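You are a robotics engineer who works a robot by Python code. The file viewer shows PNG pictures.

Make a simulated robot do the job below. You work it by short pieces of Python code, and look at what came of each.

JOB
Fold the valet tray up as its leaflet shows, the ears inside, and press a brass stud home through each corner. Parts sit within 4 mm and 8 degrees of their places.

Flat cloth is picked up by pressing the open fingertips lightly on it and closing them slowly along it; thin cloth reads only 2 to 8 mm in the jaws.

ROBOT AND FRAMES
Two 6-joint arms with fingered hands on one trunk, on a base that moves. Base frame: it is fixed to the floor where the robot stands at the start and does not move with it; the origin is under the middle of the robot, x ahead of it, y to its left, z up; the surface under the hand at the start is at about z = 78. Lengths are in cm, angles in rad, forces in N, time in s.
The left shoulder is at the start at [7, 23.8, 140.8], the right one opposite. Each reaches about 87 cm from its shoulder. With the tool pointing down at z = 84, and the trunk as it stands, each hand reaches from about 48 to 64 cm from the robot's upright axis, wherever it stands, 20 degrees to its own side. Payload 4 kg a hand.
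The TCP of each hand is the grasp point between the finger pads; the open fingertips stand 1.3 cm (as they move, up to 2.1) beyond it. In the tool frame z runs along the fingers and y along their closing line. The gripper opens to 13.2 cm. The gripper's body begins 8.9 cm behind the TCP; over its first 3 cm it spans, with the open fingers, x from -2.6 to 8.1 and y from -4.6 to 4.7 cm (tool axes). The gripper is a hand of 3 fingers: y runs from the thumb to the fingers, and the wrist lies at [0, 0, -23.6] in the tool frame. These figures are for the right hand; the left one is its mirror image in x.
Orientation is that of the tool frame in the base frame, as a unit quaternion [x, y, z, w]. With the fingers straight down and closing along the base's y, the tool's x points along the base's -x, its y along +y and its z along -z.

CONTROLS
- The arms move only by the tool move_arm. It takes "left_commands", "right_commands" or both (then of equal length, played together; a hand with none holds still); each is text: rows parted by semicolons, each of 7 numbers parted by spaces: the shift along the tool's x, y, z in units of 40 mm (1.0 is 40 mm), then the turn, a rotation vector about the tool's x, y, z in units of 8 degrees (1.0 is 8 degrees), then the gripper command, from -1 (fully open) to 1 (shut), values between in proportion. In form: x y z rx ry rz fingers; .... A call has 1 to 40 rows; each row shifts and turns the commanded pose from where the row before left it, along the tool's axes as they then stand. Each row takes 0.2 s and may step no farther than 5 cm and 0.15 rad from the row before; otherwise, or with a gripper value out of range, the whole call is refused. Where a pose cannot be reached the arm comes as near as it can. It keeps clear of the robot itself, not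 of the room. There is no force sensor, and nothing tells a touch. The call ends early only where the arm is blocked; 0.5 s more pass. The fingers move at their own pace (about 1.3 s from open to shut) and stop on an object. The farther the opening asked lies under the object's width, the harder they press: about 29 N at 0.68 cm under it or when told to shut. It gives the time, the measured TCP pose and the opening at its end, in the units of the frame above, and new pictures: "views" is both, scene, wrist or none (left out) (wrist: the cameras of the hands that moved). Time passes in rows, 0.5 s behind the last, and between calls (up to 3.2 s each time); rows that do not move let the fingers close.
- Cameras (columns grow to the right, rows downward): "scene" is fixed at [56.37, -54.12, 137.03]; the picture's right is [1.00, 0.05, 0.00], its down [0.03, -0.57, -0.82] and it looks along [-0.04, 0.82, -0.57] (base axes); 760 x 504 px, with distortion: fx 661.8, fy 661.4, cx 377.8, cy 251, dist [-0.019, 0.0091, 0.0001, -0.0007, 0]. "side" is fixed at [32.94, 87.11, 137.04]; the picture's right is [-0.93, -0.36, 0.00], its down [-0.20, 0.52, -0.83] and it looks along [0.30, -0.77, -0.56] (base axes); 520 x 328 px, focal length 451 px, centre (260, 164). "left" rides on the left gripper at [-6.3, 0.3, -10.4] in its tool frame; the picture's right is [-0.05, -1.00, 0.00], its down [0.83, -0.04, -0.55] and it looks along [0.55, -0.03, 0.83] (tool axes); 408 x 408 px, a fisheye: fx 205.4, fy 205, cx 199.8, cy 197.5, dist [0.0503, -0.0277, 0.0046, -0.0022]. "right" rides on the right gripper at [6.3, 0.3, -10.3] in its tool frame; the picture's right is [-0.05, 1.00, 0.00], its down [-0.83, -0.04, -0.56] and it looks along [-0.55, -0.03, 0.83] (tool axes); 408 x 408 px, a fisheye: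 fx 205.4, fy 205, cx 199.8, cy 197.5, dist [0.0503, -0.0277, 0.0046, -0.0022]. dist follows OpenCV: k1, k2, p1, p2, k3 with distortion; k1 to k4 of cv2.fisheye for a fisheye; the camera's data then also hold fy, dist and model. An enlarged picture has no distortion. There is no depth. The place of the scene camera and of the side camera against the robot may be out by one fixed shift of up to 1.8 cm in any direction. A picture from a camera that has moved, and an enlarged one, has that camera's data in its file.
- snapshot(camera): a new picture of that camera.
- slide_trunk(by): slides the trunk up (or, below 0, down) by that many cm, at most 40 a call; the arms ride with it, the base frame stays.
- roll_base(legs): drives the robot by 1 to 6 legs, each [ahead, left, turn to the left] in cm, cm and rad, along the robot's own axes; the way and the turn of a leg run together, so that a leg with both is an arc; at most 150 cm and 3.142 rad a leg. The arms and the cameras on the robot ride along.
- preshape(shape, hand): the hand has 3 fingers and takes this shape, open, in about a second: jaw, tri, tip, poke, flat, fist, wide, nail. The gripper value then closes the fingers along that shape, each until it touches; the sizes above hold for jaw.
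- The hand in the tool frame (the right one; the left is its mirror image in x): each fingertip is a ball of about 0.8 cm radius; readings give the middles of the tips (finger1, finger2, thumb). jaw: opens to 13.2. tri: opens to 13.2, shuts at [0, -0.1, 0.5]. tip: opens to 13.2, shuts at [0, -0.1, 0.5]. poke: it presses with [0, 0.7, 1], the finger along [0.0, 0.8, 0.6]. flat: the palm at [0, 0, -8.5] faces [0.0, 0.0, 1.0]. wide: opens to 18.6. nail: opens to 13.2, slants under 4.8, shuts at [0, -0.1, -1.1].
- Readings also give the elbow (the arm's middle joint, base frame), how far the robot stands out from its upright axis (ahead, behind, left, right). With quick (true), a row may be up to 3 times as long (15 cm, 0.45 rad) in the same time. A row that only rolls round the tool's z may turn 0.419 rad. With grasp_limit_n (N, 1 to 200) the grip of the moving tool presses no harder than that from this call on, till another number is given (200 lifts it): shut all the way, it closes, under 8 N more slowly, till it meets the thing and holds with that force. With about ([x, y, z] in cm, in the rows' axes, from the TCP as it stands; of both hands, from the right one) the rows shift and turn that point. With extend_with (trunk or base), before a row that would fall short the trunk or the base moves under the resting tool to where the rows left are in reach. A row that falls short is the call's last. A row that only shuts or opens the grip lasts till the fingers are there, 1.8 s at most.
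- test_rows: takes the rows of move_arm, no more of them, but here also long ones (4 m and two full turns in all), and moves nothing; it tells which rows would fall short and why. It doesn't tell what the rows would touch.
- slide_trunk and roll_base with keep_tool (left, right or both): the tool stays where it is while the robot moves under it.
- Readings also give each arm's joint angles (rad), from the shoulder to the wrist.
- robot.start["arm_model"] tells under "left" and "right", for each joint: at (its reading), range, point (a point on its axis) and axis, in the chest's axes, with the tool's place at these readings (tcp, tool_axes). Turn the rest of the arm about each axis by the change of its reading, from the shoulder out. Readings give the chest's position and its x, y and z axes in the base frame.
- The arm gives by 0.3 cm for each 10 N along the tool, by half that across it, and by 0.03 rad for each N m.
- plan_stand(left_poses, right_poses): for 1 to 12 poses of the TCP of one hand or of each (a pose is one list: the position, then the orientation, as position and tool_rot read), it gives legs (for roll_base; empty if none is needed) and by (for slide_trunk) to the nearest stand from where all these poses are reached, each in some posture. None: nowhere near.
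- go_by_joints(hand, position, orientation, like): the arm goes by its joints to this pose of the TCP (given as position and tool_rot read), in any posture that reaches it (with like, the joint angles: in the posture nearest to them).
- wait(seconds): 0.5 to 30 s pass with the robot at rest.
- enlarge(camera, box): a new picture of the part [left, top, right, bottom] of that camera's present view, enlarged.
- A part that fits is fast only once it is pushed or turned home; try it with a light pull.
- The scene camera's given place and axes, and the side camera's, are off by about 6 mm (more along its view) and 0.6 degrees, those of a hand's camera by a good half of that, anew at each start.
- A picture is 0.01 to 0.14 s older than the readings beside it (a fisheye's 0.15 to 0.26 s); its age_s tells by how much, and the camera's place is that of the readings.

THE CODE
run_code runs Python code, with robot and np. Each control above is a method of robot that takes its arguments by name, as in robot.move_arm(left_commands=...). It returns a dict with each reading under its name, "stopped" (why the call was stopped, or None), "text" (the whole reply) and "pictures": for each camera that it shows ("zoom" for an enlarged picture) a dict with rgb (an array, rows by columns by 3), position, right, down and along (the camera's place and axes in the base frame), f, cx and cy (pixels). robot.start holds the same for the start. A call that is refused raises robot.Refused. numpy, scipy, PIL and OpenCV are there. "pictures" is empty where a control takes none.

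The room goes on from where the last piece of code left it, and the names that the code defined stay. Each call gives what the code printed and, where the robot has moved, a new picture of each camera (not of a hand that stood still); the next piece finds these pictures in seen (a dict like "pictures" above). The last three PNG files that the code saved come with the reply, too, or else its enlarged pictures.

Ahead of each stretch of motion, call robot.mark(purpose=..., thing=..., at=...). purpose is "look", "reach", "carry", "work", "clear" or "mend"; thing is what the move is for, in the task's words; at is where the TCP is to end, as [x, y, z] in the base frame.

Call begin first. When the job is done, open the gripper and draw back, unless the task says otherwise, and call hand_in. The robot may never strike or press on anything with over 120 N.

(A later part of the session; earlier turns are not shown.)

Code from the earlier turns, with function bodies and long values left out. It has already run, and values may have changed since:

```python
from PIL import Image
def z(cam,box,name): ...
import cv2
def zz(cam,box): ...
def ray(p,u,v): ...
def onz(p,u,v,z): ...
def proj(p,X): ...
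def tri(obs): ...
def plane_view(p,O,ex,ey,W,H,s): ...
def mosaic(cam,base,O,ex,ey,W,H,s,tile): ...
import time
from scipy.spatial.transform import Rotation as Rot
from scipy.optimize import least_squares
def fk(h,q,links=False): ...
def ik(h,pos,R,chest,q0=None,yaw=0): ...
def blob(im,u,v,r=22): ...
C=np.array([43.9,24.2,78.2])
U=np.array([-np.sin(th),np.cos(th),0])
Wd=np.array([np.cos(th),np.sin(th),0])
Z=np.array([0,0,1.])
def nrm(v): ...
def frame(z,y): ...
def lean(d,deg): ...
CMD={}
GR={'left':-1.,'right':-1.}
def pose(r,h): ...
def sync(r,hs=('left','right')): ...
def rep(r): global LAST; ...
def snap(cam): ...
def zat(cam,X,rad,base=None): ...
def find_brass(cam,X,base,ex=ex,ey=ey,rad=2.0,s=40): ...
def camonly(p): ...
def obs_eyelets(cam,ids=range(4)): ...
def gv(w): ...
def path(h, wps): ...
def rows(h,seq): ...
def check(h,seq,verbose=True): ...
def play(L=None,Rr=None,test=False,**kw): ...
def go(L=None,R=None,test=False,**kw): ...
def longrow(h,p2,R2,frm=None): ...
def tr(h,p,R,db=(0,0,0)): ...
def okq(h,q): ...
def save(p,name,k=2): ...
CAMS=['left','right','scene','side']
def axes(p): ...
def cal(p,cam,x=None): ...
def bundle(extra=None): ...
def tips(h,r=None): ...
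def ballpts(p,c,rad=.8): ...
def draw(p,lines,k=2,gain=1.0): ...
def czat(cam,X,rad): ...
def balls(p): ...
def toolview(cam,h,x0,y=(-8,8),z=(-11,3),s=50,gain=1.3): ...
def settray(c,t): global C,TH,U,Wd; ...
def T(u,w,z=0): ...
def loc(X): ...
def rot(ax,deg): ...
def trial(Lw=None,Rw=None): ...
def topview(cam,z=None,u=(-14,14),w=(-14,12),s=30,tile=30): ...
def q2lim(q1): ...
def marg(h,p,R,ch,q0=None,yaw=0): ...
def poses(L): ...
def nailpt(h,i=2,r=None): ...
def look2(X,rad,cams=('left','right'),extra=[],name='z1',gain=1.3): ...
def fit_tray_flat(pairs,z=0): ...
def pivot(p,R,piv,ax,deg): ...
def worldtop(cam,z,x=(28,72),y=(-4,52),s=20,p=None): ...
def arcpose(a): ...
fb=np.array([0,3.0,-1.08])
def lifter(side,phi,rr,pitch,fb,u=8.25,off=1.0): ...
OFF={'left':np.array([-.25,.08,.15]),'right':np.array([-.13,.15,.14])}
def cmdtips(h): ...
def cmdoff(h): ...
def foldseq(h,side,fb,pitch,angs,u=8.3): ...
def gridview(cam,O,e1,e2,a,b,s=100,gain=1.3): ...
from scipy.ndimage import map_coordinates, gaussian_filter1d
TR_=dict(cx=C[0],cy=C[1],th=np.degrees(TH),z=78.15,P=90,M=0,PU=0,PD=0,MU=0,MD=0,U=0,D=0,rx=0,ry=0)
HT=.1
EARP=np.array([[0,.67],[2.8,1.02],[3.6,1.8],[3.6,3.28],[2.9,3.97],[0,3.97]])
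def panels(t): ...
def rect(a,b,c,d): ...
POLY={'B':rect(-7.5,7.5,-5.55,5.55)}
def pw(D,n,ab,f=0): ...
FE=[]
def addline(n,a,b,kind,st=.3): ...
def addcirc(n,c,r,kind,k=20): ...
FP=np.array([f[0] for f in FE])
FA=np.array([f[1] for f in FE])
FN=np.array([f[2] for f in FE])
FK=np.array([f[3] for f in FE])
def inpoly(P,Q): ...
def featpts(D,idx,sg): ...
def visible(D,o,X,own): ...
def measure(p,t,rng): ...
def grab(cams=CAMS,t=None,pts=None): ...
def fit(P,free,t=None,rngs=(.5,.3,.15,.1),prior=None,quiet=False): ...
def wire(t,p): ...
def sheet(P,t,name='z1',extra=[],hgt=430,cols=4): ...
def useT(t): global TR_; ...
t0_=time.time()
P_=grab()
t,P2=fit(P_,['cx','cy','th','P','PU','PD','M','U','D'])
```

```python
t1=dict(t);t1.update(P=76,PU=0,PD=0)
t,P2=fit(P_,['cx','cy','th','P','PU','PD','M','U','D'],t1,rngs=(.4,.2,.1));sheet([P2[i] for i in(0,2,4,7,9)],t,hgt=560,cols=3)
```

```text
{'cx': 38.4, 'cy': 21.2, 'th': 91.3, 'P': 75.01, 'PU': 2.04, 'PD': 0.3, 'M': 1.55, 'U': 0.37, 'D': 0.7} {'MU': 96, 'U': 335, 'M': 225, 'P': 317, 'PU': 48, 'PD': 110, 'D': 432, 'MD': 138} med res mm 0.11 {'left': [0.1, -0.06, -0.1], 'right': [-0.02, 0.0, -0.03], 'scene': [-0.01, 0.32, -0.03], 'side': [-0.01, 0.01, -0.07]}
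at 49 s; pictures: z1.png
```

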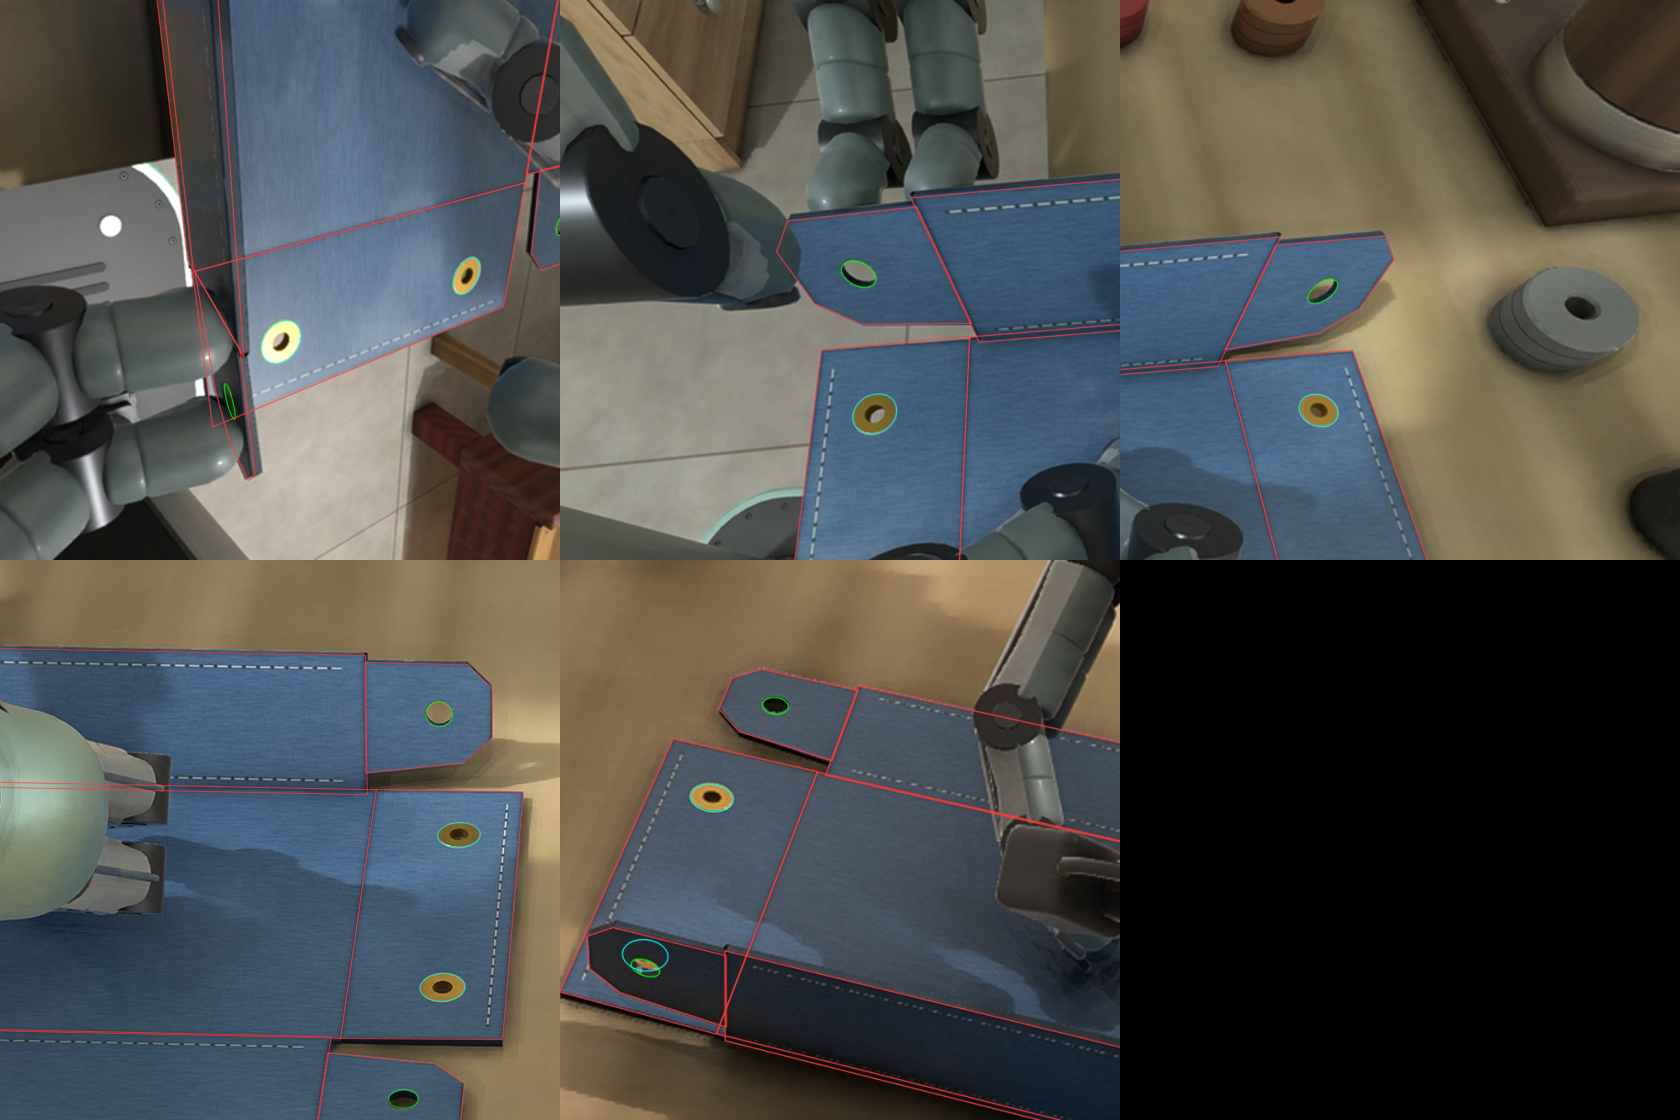

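```python
useT(t)
p0=CMD['left'][0]
Lw=[(2,None,None,None),(4,p0-1.25*Wd+.1*Z,None,None)]
Rw=[(2,CMD['right'][0]-.25*Z,None,None),(4,None,None,None)]
ok=trial(Lw,Rw)
if not ok:
    Rn=rot(U,4)@CMD['left'][1]
    if Rn[2,2]<CMD['left'][1][2,2]: Rn=rot(U,-4)@CMD['left'][1]
    Lw=[(2,p0+CMD['left'][1]@fb-Rn@fb,Rn,None),(4,p0+CMD['left'][1]@fb-Rn@fb-1.25*Wd+.1*Z,None,None)];ok=trial(Lw,Rw)
if ok:
    robot.mark(purpose='work',thing='left long side of the tray',at=list(Lw[-1][1]))
    r=go(Lw,Rw);print(loc(tips('left')),loc(tips('right')))
    def scanfit(P,key,vals,free,t=None,**kw):
        t=dict(t or TR_);best=None
        for v in vals:
            t[key]=v;n=0
            for p in P:
                m=measure(p,t,.07);n+=sum(FP[int(i)].startswith(key) for i in m[:,0])
            if best is None or n>best[0]: best=(n,v)
        t[key]=best[1];print('scan',key,best);return fit(P,free,t,**kw)
    P_=grab(['right','scene','left']);t,P2=scanfit(P_,'P',range(80,100,3),['cx','cy','th','P','PU','PD'],rngs=(.4,.2,.1));sheet(P2,t)
```

```text
left hand would fall short: row 6 (row 6: the arm would meet the robot's body; short by 0.4 cm and 0.0 rad; the last pose is in reach with the trunk moved by 5.0 cm; with extend_with the robot looks for a place from which the rows are in reach)
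left fingertips at the last pose, as now bent (base frame): [[31.3, 26.9, 81.5], [28.9, 26.9, 81.5], [30.2, 22.3, 85.5]]
right fingertips at the last pose, as now bent (base frame): [[37.4, 22.5, 80.3], [37.4, 20.9, 78.5], [35.5, 21.6, 79.5]]
t 50.9 stopped None base [-3.08, 21.31, 0.001] chest [-3.07, 21.36, 140.68]
left [30.07 24.15 82.88] err [-0.31  0.17  0.25] rot [0.5 0.2 0.6] w 4.28 [[-1.2, 2.93, -1.06], [1.15, 3.0, -1.12], [0.01, -3.03, -1.24]] [-0.23, -0.134, 0.0, 1.606, 0.635, -1.429, 1.442]
right [36.6  21.24 80.38] err [-0.04 -0.    0.8 ] rot [ 0.2 -0.  -0.1] w 0.31 [[1.15, 0.92, 0.55], [-1.23, 0.95, 0.45], [-0.01, -0.98, 0.35]] [0.03, -0.12, 0.0, 1.192, 0.789, -1.312, -0.243]
[[7.01 5.97 3.38]
 [9.36 6.1  3.38]
 [8.28 1.79 7.62]] [[ 0.84  1.21  2.66]
 [ 0.86 -0.39  0.9 ]
 [ 2.77  0.37  1.9 ]]
scan P (351, 98)
{'cx': 38.39, 'cy': 21.27, 'th': 91.49, 'P': 96.67, 'PU': 1.4, 'PD': 0.39} {'P': 203, 'PU': 60, 'U': 321, 'M': 105, 'PD': 96, 'D': 345, 'MD': 87, 'MU': 94} med res mm 0.11 {'left': [0.04, 0.01, 0.01], 'right': [-0.07, -0.18, 0.1], 'scene': [0.01, 0.74, -0.01]}
at 51 s; pictures: scene, left, side, z1.png
```

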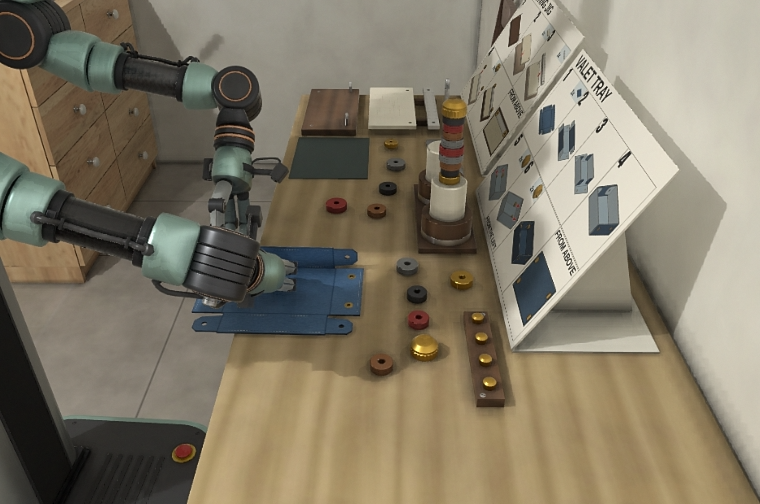

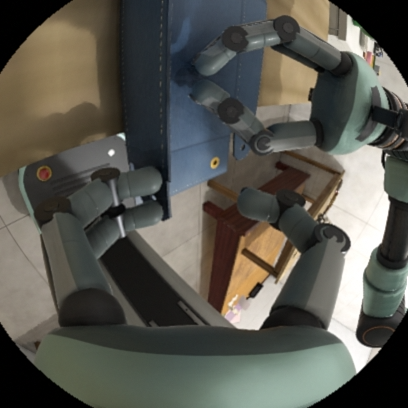

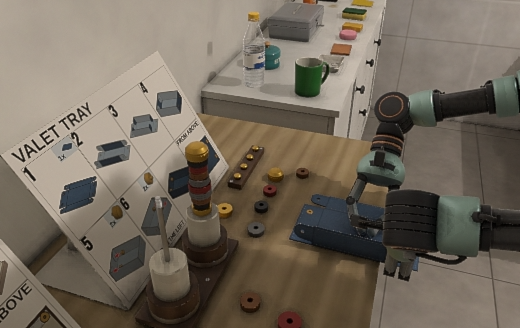

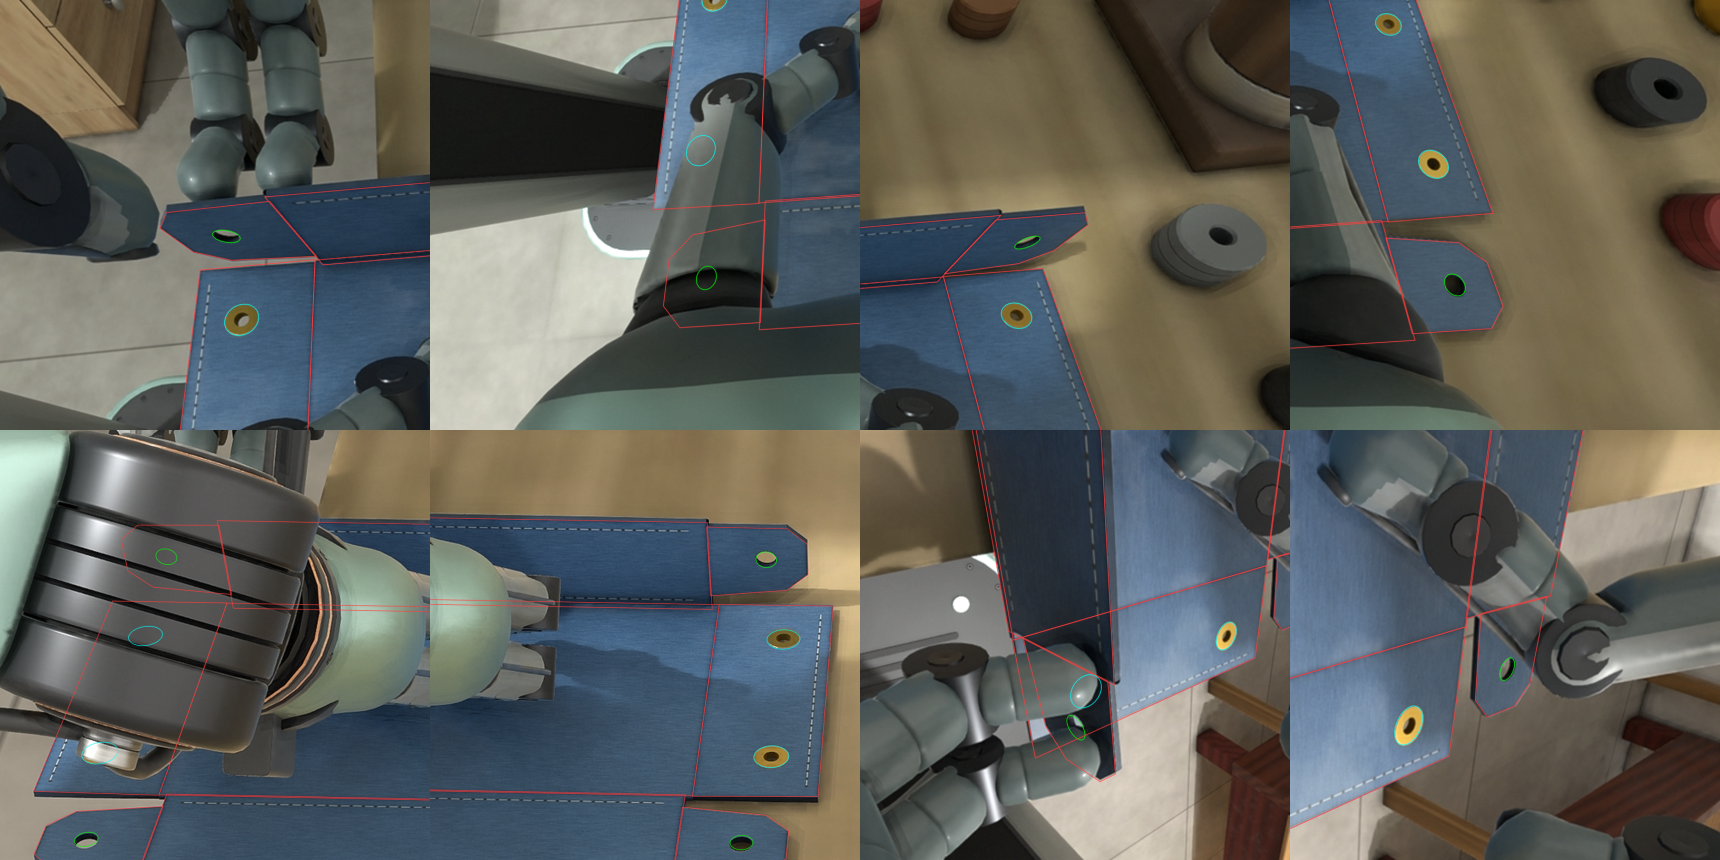

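```python
def fit(P,free,t=None,rngs=(.4,.2,.1),quiet=False):
    t=dict(t or TR_);cams=sorted({p['cam'] for p in P});E=np.zeros((len(cams),6));t0=dict(t)
    def sh(p,E): return cal(p,None,E[cams.index(p['cam'])])
    sig=np.array([[.05]*3+[.0005]*3 if c in('scene','side') else [.1]*3+[.002]*3 for c in cams])
    for rng in rngs:
        M=[measure(sh(p,E),t,rng) for p in P];raw=[]
        def f(x):
            tt=dict(t);tt.update(zip(free,x));D=panels(tt);E_=x[len(free):].reshape(-1,6);r=[]
            for p,m in zip(P,M):
                if len(m)==0: continue
                X,_=featpts(D,m[:,0].astype(int),m[:,1]);r.append(((proj(sh(p,E_),X)-m[:,2:4])*m[:,4:6]).sum(1)/m[:,6])
            r=np.concatenate(r);raw[:]=[r];r=r/(rng/4);r=np.sign(r)*np.sqrt(np.log1p(r*r))
            return np.r_[r,(E_/sig).ravel(),[(tt[k]-t0[k])/(20 if k not in('cx','cy','z') else 2) for k in free]]
        s=least_squares(f,np.r_[[t[k] for k in free],E.ravel()],max_nfev=12,x_scale=np.r_[[.1 if k in('cx','cy','z') else 1 for k in free],np.tile([.1]*3+[.002]*3,len(cams))])
        t.update(zip(free,s.x));E=s.x[len(free):].reshape(-1,6)
    cnt={}
    for m in M:
        for i in m[:,0].astype(int): cnt[FP[i]]=cnt.get(FP[i],0)+1
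    if not quiet: print({k:round(float(t[k]),2) for k in free},{str(k):v for k,v in cnt.items()},'med res mm',round(float(np.median(abs(raw[0]))*10),2),{c:E[i,:3].round(2).tolist() for i,c in enumerate(cams)})
    return t,[sh(p,E) for p in P]
useT(t)
p0=CMD['left'][0]
robot.mark(purpose='clear',thing='left long side of the tray',at=list(p0+1.6*Wd))
r=go([(3,p0+1.6*Wd,None,None)])
P_=grab(['right','scene','left']);t,P2=scanfit(P_,'P',range(66,100,3),['cx','cy','th','P','PU','PD']);sheet(P2,t)
```

```text
t 52.7 stopped None base [-3.08, 21.31, 0.001] chest [-3.08, 21.32, 140.68]
left [30.03 25.57 82.92] err [-0.31 -0.01  0.29] rot [0.5 0.3 0.6] w 4.3 [[-1.16, 3.0, -1.06], [1.15, 3.0, -1.12], [0.01, -3.03, -1.24]] [-0.23, -0.087, 0.0, 1.609, 0.684, -1.431, 1.443]
right [36.56 21.21 80.41] err [-0.08 -0.03  0.83] rot [ 0.3  0.1 -0. ] w 0.31 [[1.15, 0.92, 0.55], [-1.23, 0.95, 0.52], [-0.01, -0.98, 0.35]] [0.028, -0.12, 0.0, 1.194, 0.789, -1.314, -0.241]
scan P (352, 75)
{'cx': 38.42, 'cy': 21.27, 'th': 91.42, 'P': 70.67, 'PU': 1.27, 'PD': 0.44} {'P': 214, 'PU': 53, 'U': 308, 'M': 100, 'PD': 108, 'D': 345, 'MD': 83, 'MU': 117} med res mm 0.11 {'left': [0.15, -0.0, -0.05], 'right': [-0.07, -0.17, 0.07], 'scene': [0.0, 0.06, 0.01]}
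at 53 s; pictures: scene, left, side, z1.png
```

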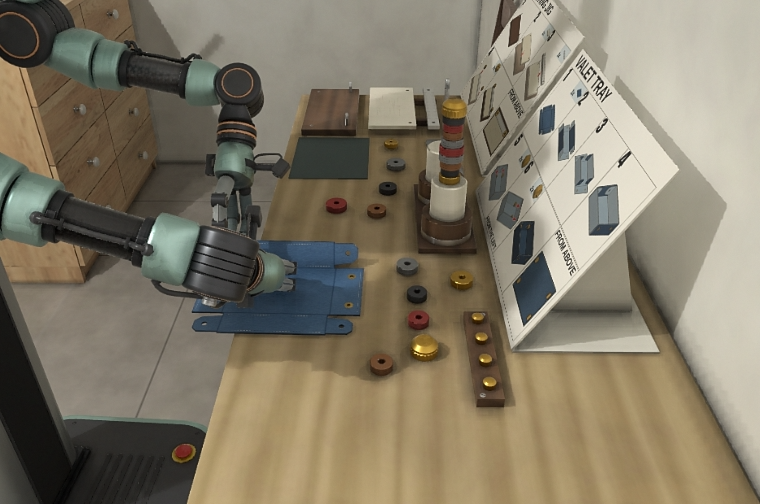

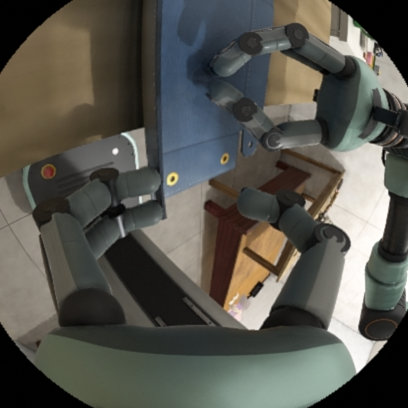

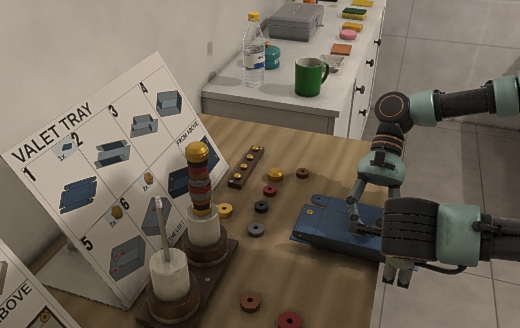

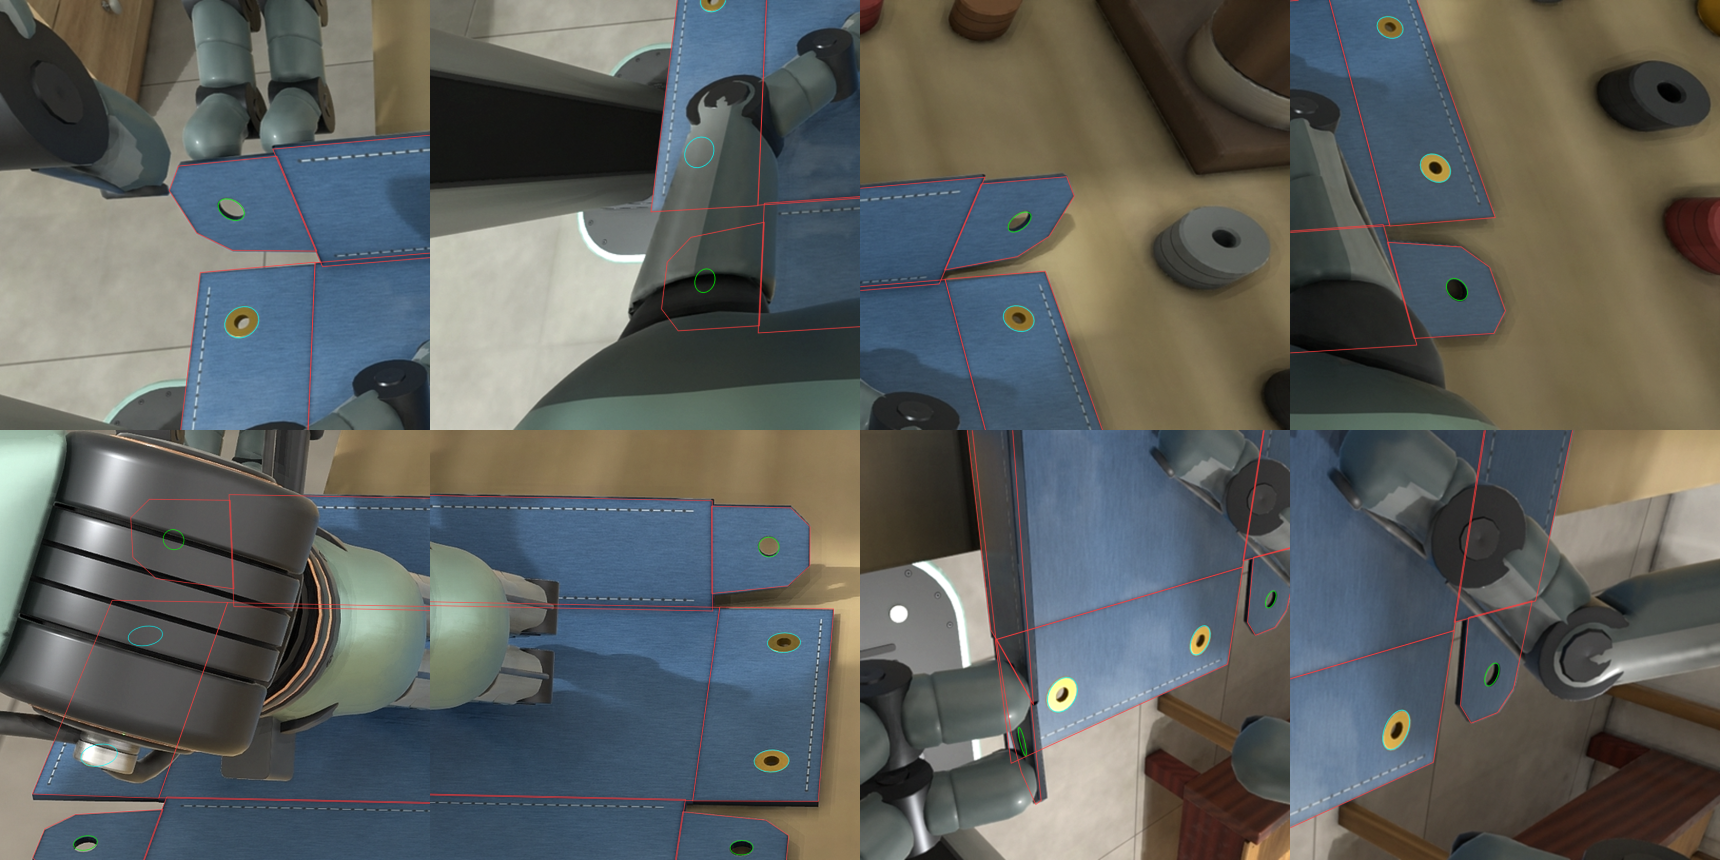

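```python
useT(t)
def ballnow(h,fb): return CMD[h][0]+CMD[h][1]@fb+OFF[h]
print(loc(ballnow('left',fb)))
def wallball(side,phi,rr,off,u): 
    s=side*Wd;a=np.radians(phi);return T(u,side*5.5,-.1)+rr*(np.cos(a)*s+np.sin(a)*Z)+off*(np.sin(a)*s-np.cos(a)*Z)
R0=CMD['left'][1]
Lw=[(2,wallball(1,58,3.8,.8,8.3)-R0@fb-OFF['left'],None,None),(2,wallball(1,42,3.8,.85,8.3)-R0@fb-OFF['left'],None,None)]
robot.mark(purpose='clear',thing='left long side of the tray',at=list(Lw[-1][1]))
r=go(Lw)
P_=grab(['right','scene']);t,P2=scanfit(P_,'P',range(39,75,3),['cx','cy','th','P','PU','PD']);sheet(P2,t)
```

```text
[8.15 7.47 3.34]
t 54.0 stopped None base [-3.08, 21.31, 0.001] chest [-3.08, 21.32, 140.68]
left [29.92 27.07 81.24] err [-0.23  0.07  0.14] rot [0.5 0.3 0.5] w 4.28 [[-1.16, 3.0, -1.06], [1.15, 3.0, -1.12], [0.01, -3.03, -1.24]] [-0.22, -0.044, 0.0, 1.552, 0.731, -1.395, 1.412]
right [36.55 21.23 80.4 ] err [-0.09 -0.01  0.82] rot [ 0.2  0.  -0.1] w 0.31 [[1.15, 0.92, 0.55], [-1.23, 0.95, 0.52], [-0.01, -0.98, 0.35]] [0.028, -0.12, 0.0, 1.192, 0.789, -1.314, -0.241]
scan P (339, 66)
{'cx': 38.44, 'cy': 21.28, 'th': 91.38, 'P': 60.74, 'PU': 1.16, 'PD': 0.39} {'P': 216, 'PU': 44, 'U': 163, 'M': 84, 'PD': 108, 'D': 347, 'MD': 83, 'MU': 36} med res mm 0.11 {'right': [-0.06, -0.19, 0.1], 'scene': [0.01, 0.08, -0.01]}
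at 54 s; pictures: scene, left, side, z1.png
```

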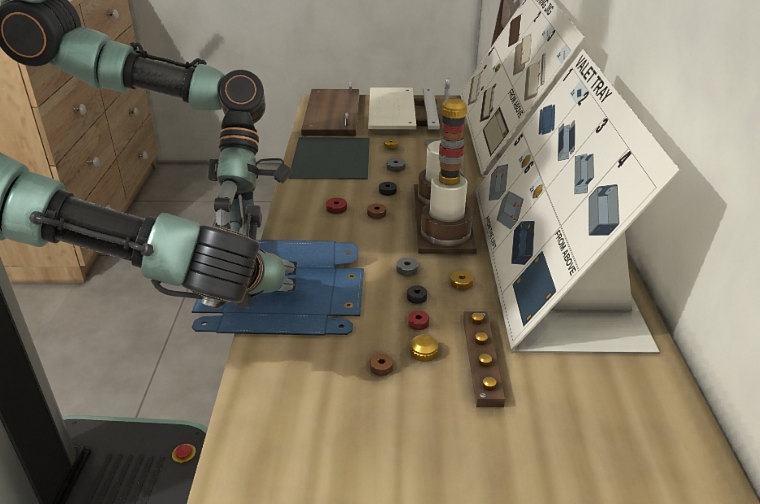

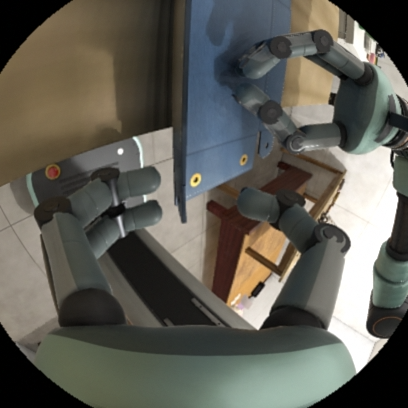

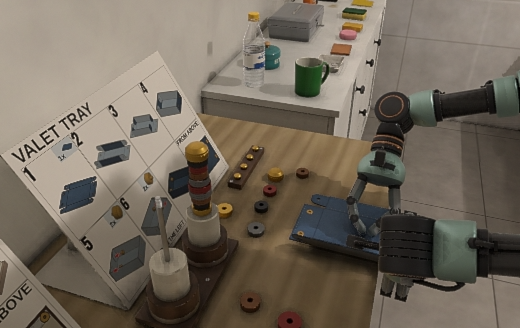

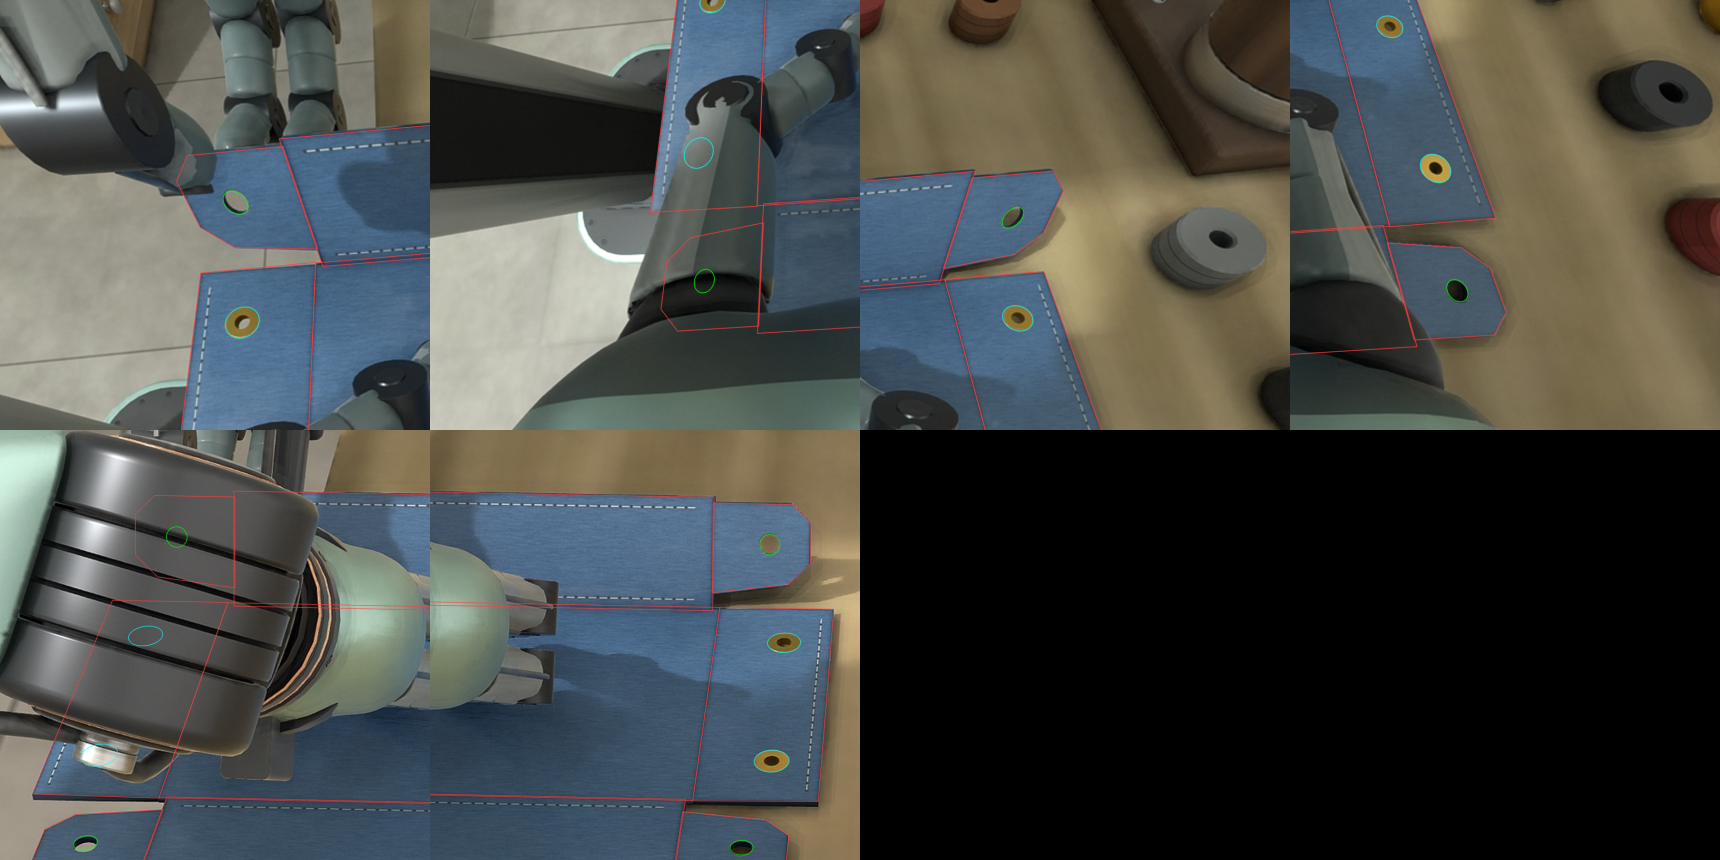

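```python
useT(t)
def sideR(side,pitch): return frame(lean(side*Wd,pitch),side*Wd)
def wallseq(h,side,fb,items,u=8.3):
    return [(wallball(side,a,rr,off,u)-sideR(side,pi_)@fb-OFF[h],sideR(side,pi_),GR[h]) for a,rr,off,pi_ in items]
OFF['left']=np.array([-.27,.05,.22])
seq=wallseq('left',1,fb,[(58,3.7,.8,44),(72,3.6,.8,45),(86,3.5,.8,47),(99,3.5,.8,49),(110,3.5,.85,51),(119,3.5,.9,52),(124,3.5,.9,53)])
t_=robot.test_rows(left_commands=rows('left',seq))['text'];print(t_[:300])
if t_.startswith('every'):
    robot.mark(purpose='work',thing='left long side of the tray',at=list(seq[-1][0]))
    r=play(seq);print(loc(tips('left')))
    P_=grab(['right','left','side']);t,P2=scanfit(P_,'P',range(99,135,3),['cx','cy','th','P','PU','PD']);sheet(P2,t)
```

```text
every row is in reach
left fingertips at the last pose, as now bent (base frame): [[31.3, 25.4, 81.5], [28.9, 25.3, 81.5], [30.2, 21.7, 86.5]]
t 55.8 stopped None base [-3.08, 21.31, 0.001] chest [-3.09, 21.36, 140.68]
left [30.04 22.79 83.22] err [-0.33  0.14  0.14] rot [0.5 0.2 0.5] w 4.34 [[-1.16, 3.0, -1.06], [1.15, 3.0, -1.12], [0.01, -3.03, -1.24]] [-0.225, -0.094, 0.0, 1.527, 0.843, -1.379, 1.381]
right [36.55 21.21 80.42] err [-0.09 -0.03  0.84] rot [ 0.2 -0.   0. ] w 0.29 [[1.15, 0.92, 0.55], [-1.23, 0.95, 0.52], [-0.01, -0.98, 0.35]] [0.028, -0.12, 0.0, 1.194, 0.789, -1.314, -0.241]
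[[7.22 4.39 3.23]
 [9.53 4.42 3.28]
 [8.35 0.85 8.13]]
scan P (221, 117)
{'cx': 38.43, 'cy': 21.21, 'th': 91.48, 'P': 119.29, 'PU': 2.8, 'PD': 2.39} {'U': 252, 'M': 166, 'D': 275, 'MD': 103, 'P': 200, 'PU': 16, 'MU': 60, 'PD': 10} med res mm 0.1 {'left': [0.13, -0.02, 0.07], 'right': [-0.04, -0.11, 0.07], 'side': [-0.01, -0.01, -0.0]}
at 56 s; pictures: scene, left, side, z1.png
```

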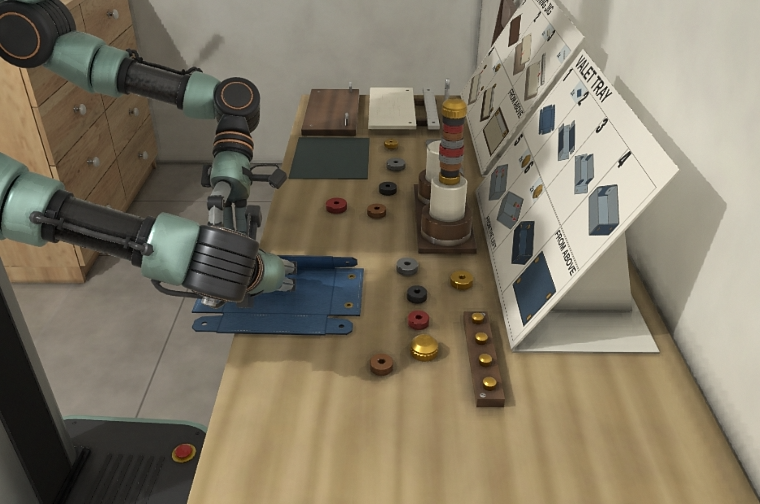

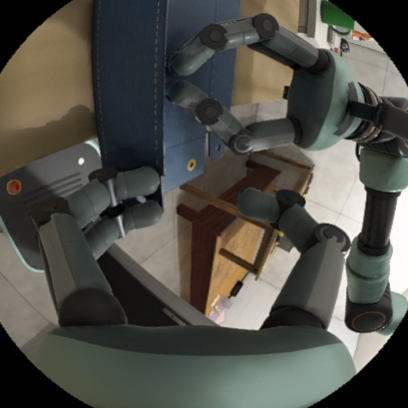

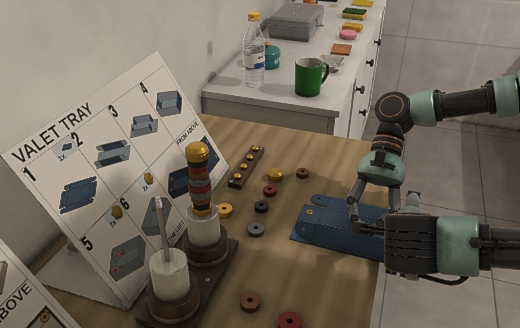

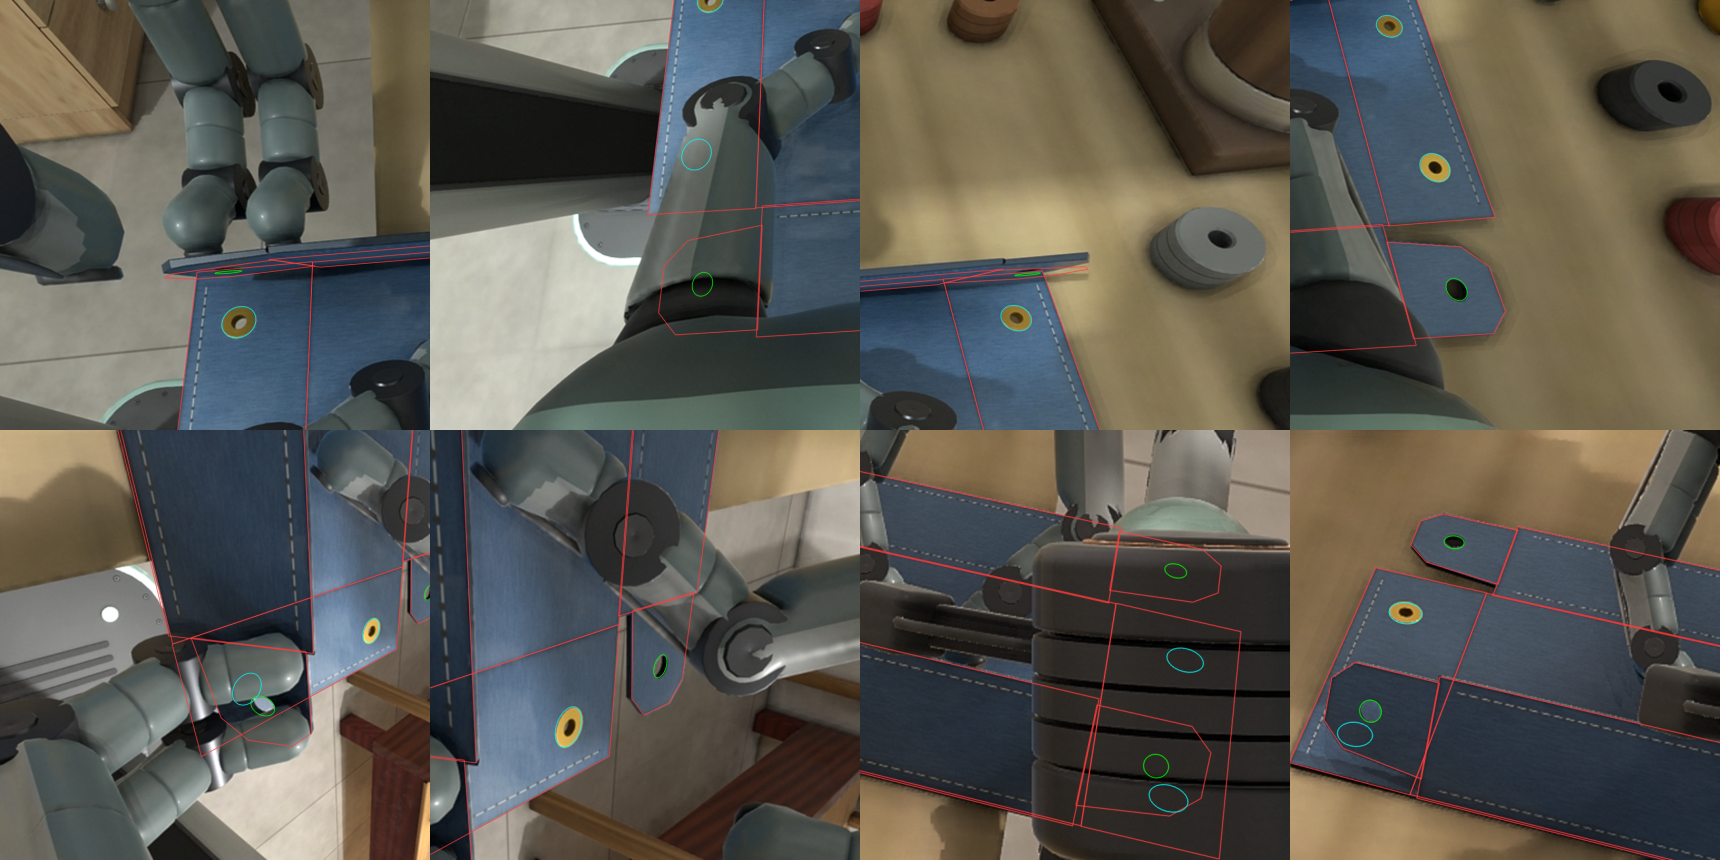

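```python
useT(t)
p0,R0=CMD['left'];a=np.radians(123);nin=-np.sin(a)*Wd+np.cos(a)*Z
robot.mark(purpose='work',thing='left long side of the tray',at=list(p0+.42*nin))
r=go([(2,p0+.42*nin,None,None)])
P_=grab(['left','side']);t,P2=scanfit(P_,'P',range(120,132,2),['cx','cy','th','P','PU']);useT(t);Pmax=t['P']
seq=wallseq('left',1,fb,[(112,3.6,.9,53),(95,3.7,.9,53),(78,3.9,1.0,53)])
robot.mark(purpose='clear',thing='left long side of the tray',at=list(seq[-1][0]))
r=play(seq)
P_=grab(['right','scene','left']);t,P2=scanfit(P_,'P',range(75,100,3),['cx','cy','th','P','PU','PD']);sheet(P2,t)
```

```text
t 56.7 stopped None base [-3.08, 21.31, 0.001] chest [-3.1, 21.36, 140.68]
left [30.11 22.45 83.09] err [-0.27  0.15  0.24] rot [0.5 0.  0.4] w 4.29 [[-1.22, 2.96, -1.07], [1.15, 3.0, -1.12], [0.01, -3.03, -1.24]] [-0.223, -0.103, 0.0, 1.517, 0.836, -1.372, 1.375]
right [36.55 21.21 80.42] err [-0.09 -0.03  0.84] rot [ 0.2 -0.   0. ] w 0.29 [[1.15, 0.92, 0.55], [-1.23, 0.95, 0.52], [-0.01, -0.98, 0.35]] [0.028, -0.12, 0.0, 1.194, 0.789, -1.314, -0.241]
scan P (265, 130)
{'cx': 38.42, 'cy': 21.37, 'th': 91.44, 'P': 128.85, 'PU': 3.37} {'P': 220, 'PU': 6, 'MU': 55, 'U': 133, 'M': 159, 'PD': 29, 'MD': 52, 'D': 87} med res mm 0.14 {'left': [-0.16, 0.08, -0.01], 'side': [-0.01, 0.03, 0.07]}
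t 57.7 stopped None base [-3.08, 21.3, 0.001] chest [-3.09, 21.34, 140.68]
left [29.95 25.68 83.67] err [-0.32 -0.05  0.39] rot [0.4 0.2 0.4] w 4.29 [[-1.12, 3.04, -0.99], [1.15, 3.0, -1.12], [0.01, -3.03, -1.24]] [-0.229, -0.012, 0.0, 1.543, 0.925, -1.389, 1.386]
right [36.55 21.21 80.42] err [-0.09 -0.03  0.84] rot [0.3 0.  0.1] w 0.29 [[1.15, 0.92, 0.55], [-1.23, 0.95, 0.52], [-0.01, -0.98, 0.35]] [0.028, -0.12, 0.0, 1.194, 0.789, -1.314, -0.241]
scan P (284, 87)
{'cx': 38.43, 'cy': 21.3, 'th': 91.42, 'P': 83.39, 'PU': 1.97, 'PD': 0.94} {'P': 218, 'PU': 54, 'U': 327, 'M': 108, 'PD': 101, 'D': 349, 'MD': 120, 'MU': 117} med res mm 0.13 {'left': [0.33, -0.06, 0.05], 'right': [-0.09, -0.2, 0.1], 'scene': [0.01, 0.03, 0.03]}
at 58 s; pictures: scene, left, side, z1.png
```

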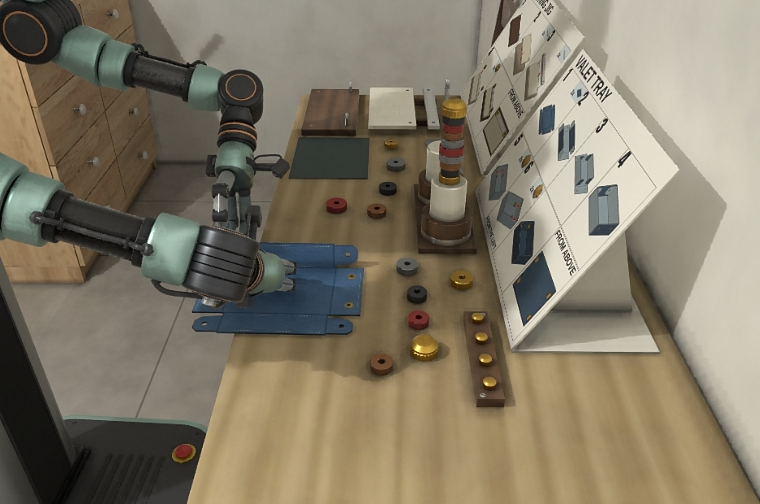

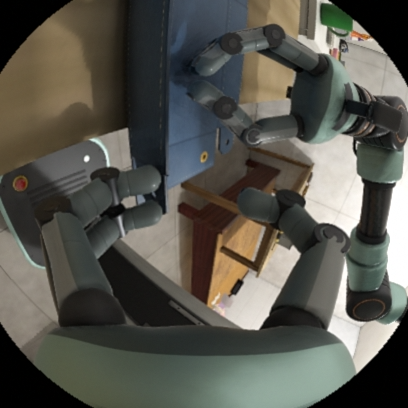

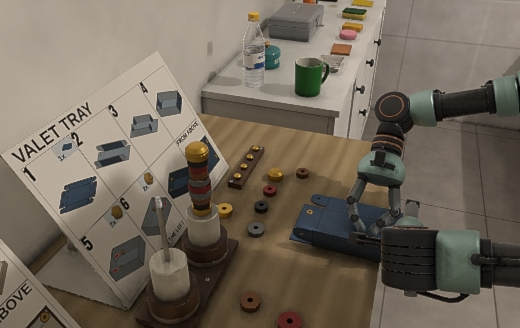

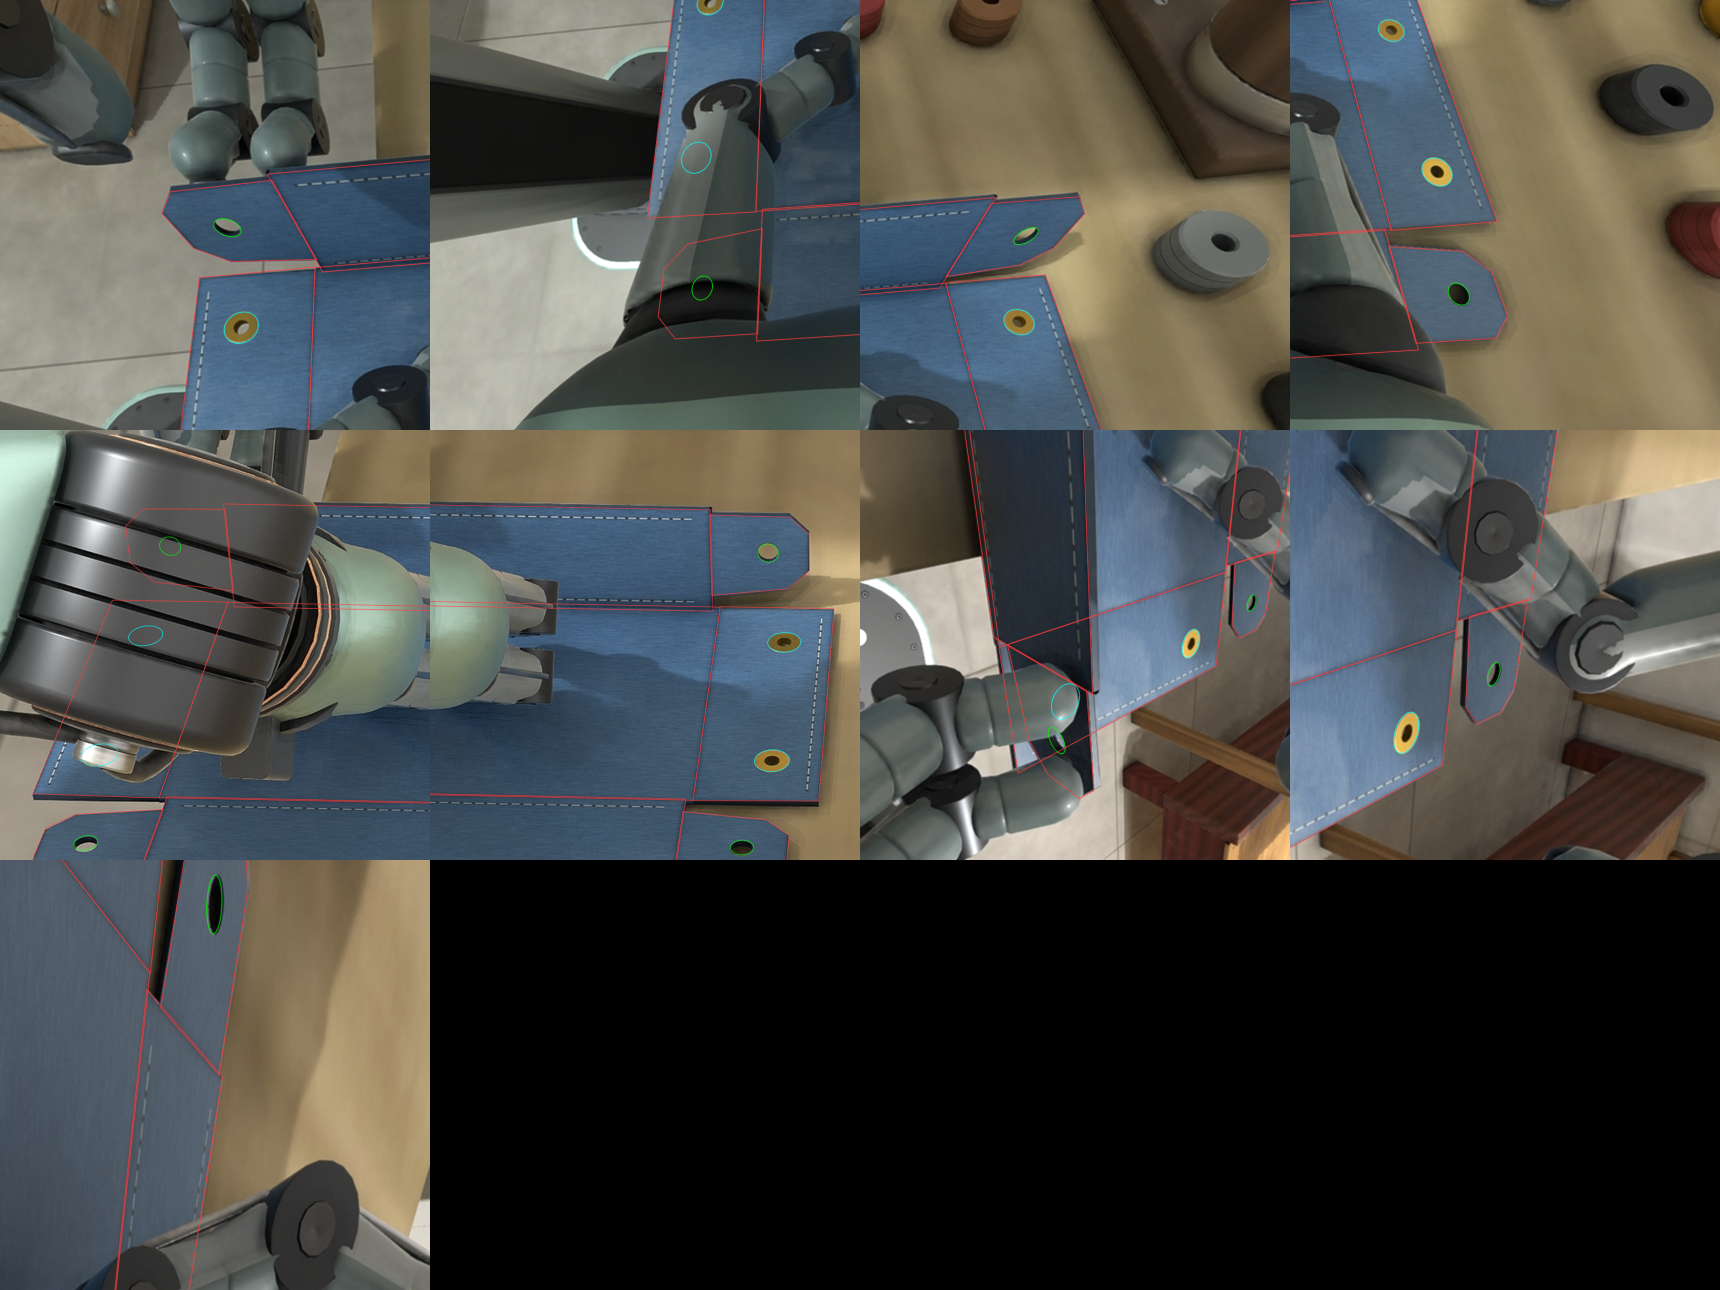

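```python
useT(t)
pR=CMD['right'][0]
Rw=[(1,pR+.8*Z,None,None),(1,pR+.8*Z-1.0*Wd,None,None),(2,pR-1.0*Wd+.1*Z,None,None)]
seq=wallseq('left',1,fb,[(79,3.8,.95,52),(80,3.7,.9,50),(82,3.6,.85,49),(90,3.5,.8,48),(103,3.5,.8,48),(116,3.5,.75,48),(127,3.5,.7,48),(134,3.5,.7,48)])
t_=robot.test_rows(left_commands=rows('left',seq))['text'];print(t_[:300])
if t_.startswith('every'):
    robot.mark(purpose='work',thing='left long side of the tray',at=list(seq[-1][0]))
    r=play(seq,path('right',Rw));print(loc(tips('left')),loc(tips('right')))
    P_=grab(['left','side','right']);t,P2=scanfit(P_,'P',range(124,144,2),['cx','cy','th','P','PU']);sheet(P2,t)
```

```text
every row is in reach
left fingertips at the last pose, as now bent (base frame): [[31.3, 24.6, 81.1], [28.9, 24.6, 81.2], [30.2, 20.6, 85.7]]
t 59.8 stopped None base [-3.08, 21.31, 0.001] chest [-2.89, 21.41, 140.73]
left [30.11 22.02 82.68] err [-0.27  0.22  0.24] rot [0.4 0.3 0.4] w 4.35 [[-1.29, 3.01, -1.12], [1.15, 3.0, -1.12], [0.01, -3.03, -1.24]] [-0.23, -0.155, 0.0, 1.553, 0.693, -1.381, 1.417]
right [37.06 20.4  80.42] err [0.39 0.16 0.74] rot [ 0.3 -0.4 -0.2] w 0.29 [[1.15, 0.92, 0.55], [-1.2, 0.92, 0.46], [-0.01, -0.98, 0.35]] [0.035, -0.101, 0.0, 1.19, 0.81, -1.316, -0.25]
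[[ 7.04  3.79  2.95]
 [ 9.48  3.77  2.97]
 [ 8.28 -0.2   7.5 ]] [[ 0.43  0.26  2.71]
 [ 0.47 -1.31  0.96]
 [ 2.36 -0.57  1.93]]
scan P (132, 142)
{'cx': 38.61, 'cy': 21.08, 'th': 92.6, 'P': 136.44, 'PU': 11.14} {'P': 181, 'PU': 4, 'U': 7, 'M': 80, 'MU': 3, 'PD': 16, 'MD': 27, 'D': 107} med res mm 0.18 {'left': [-0.1, -0.06, 0.13], 'right': [-0.07, 0.2, 0.01], 'side': [-0.04, 0.09, 0.01]}
at 60 s; pictures: scene, right, left, side, z1.png
```

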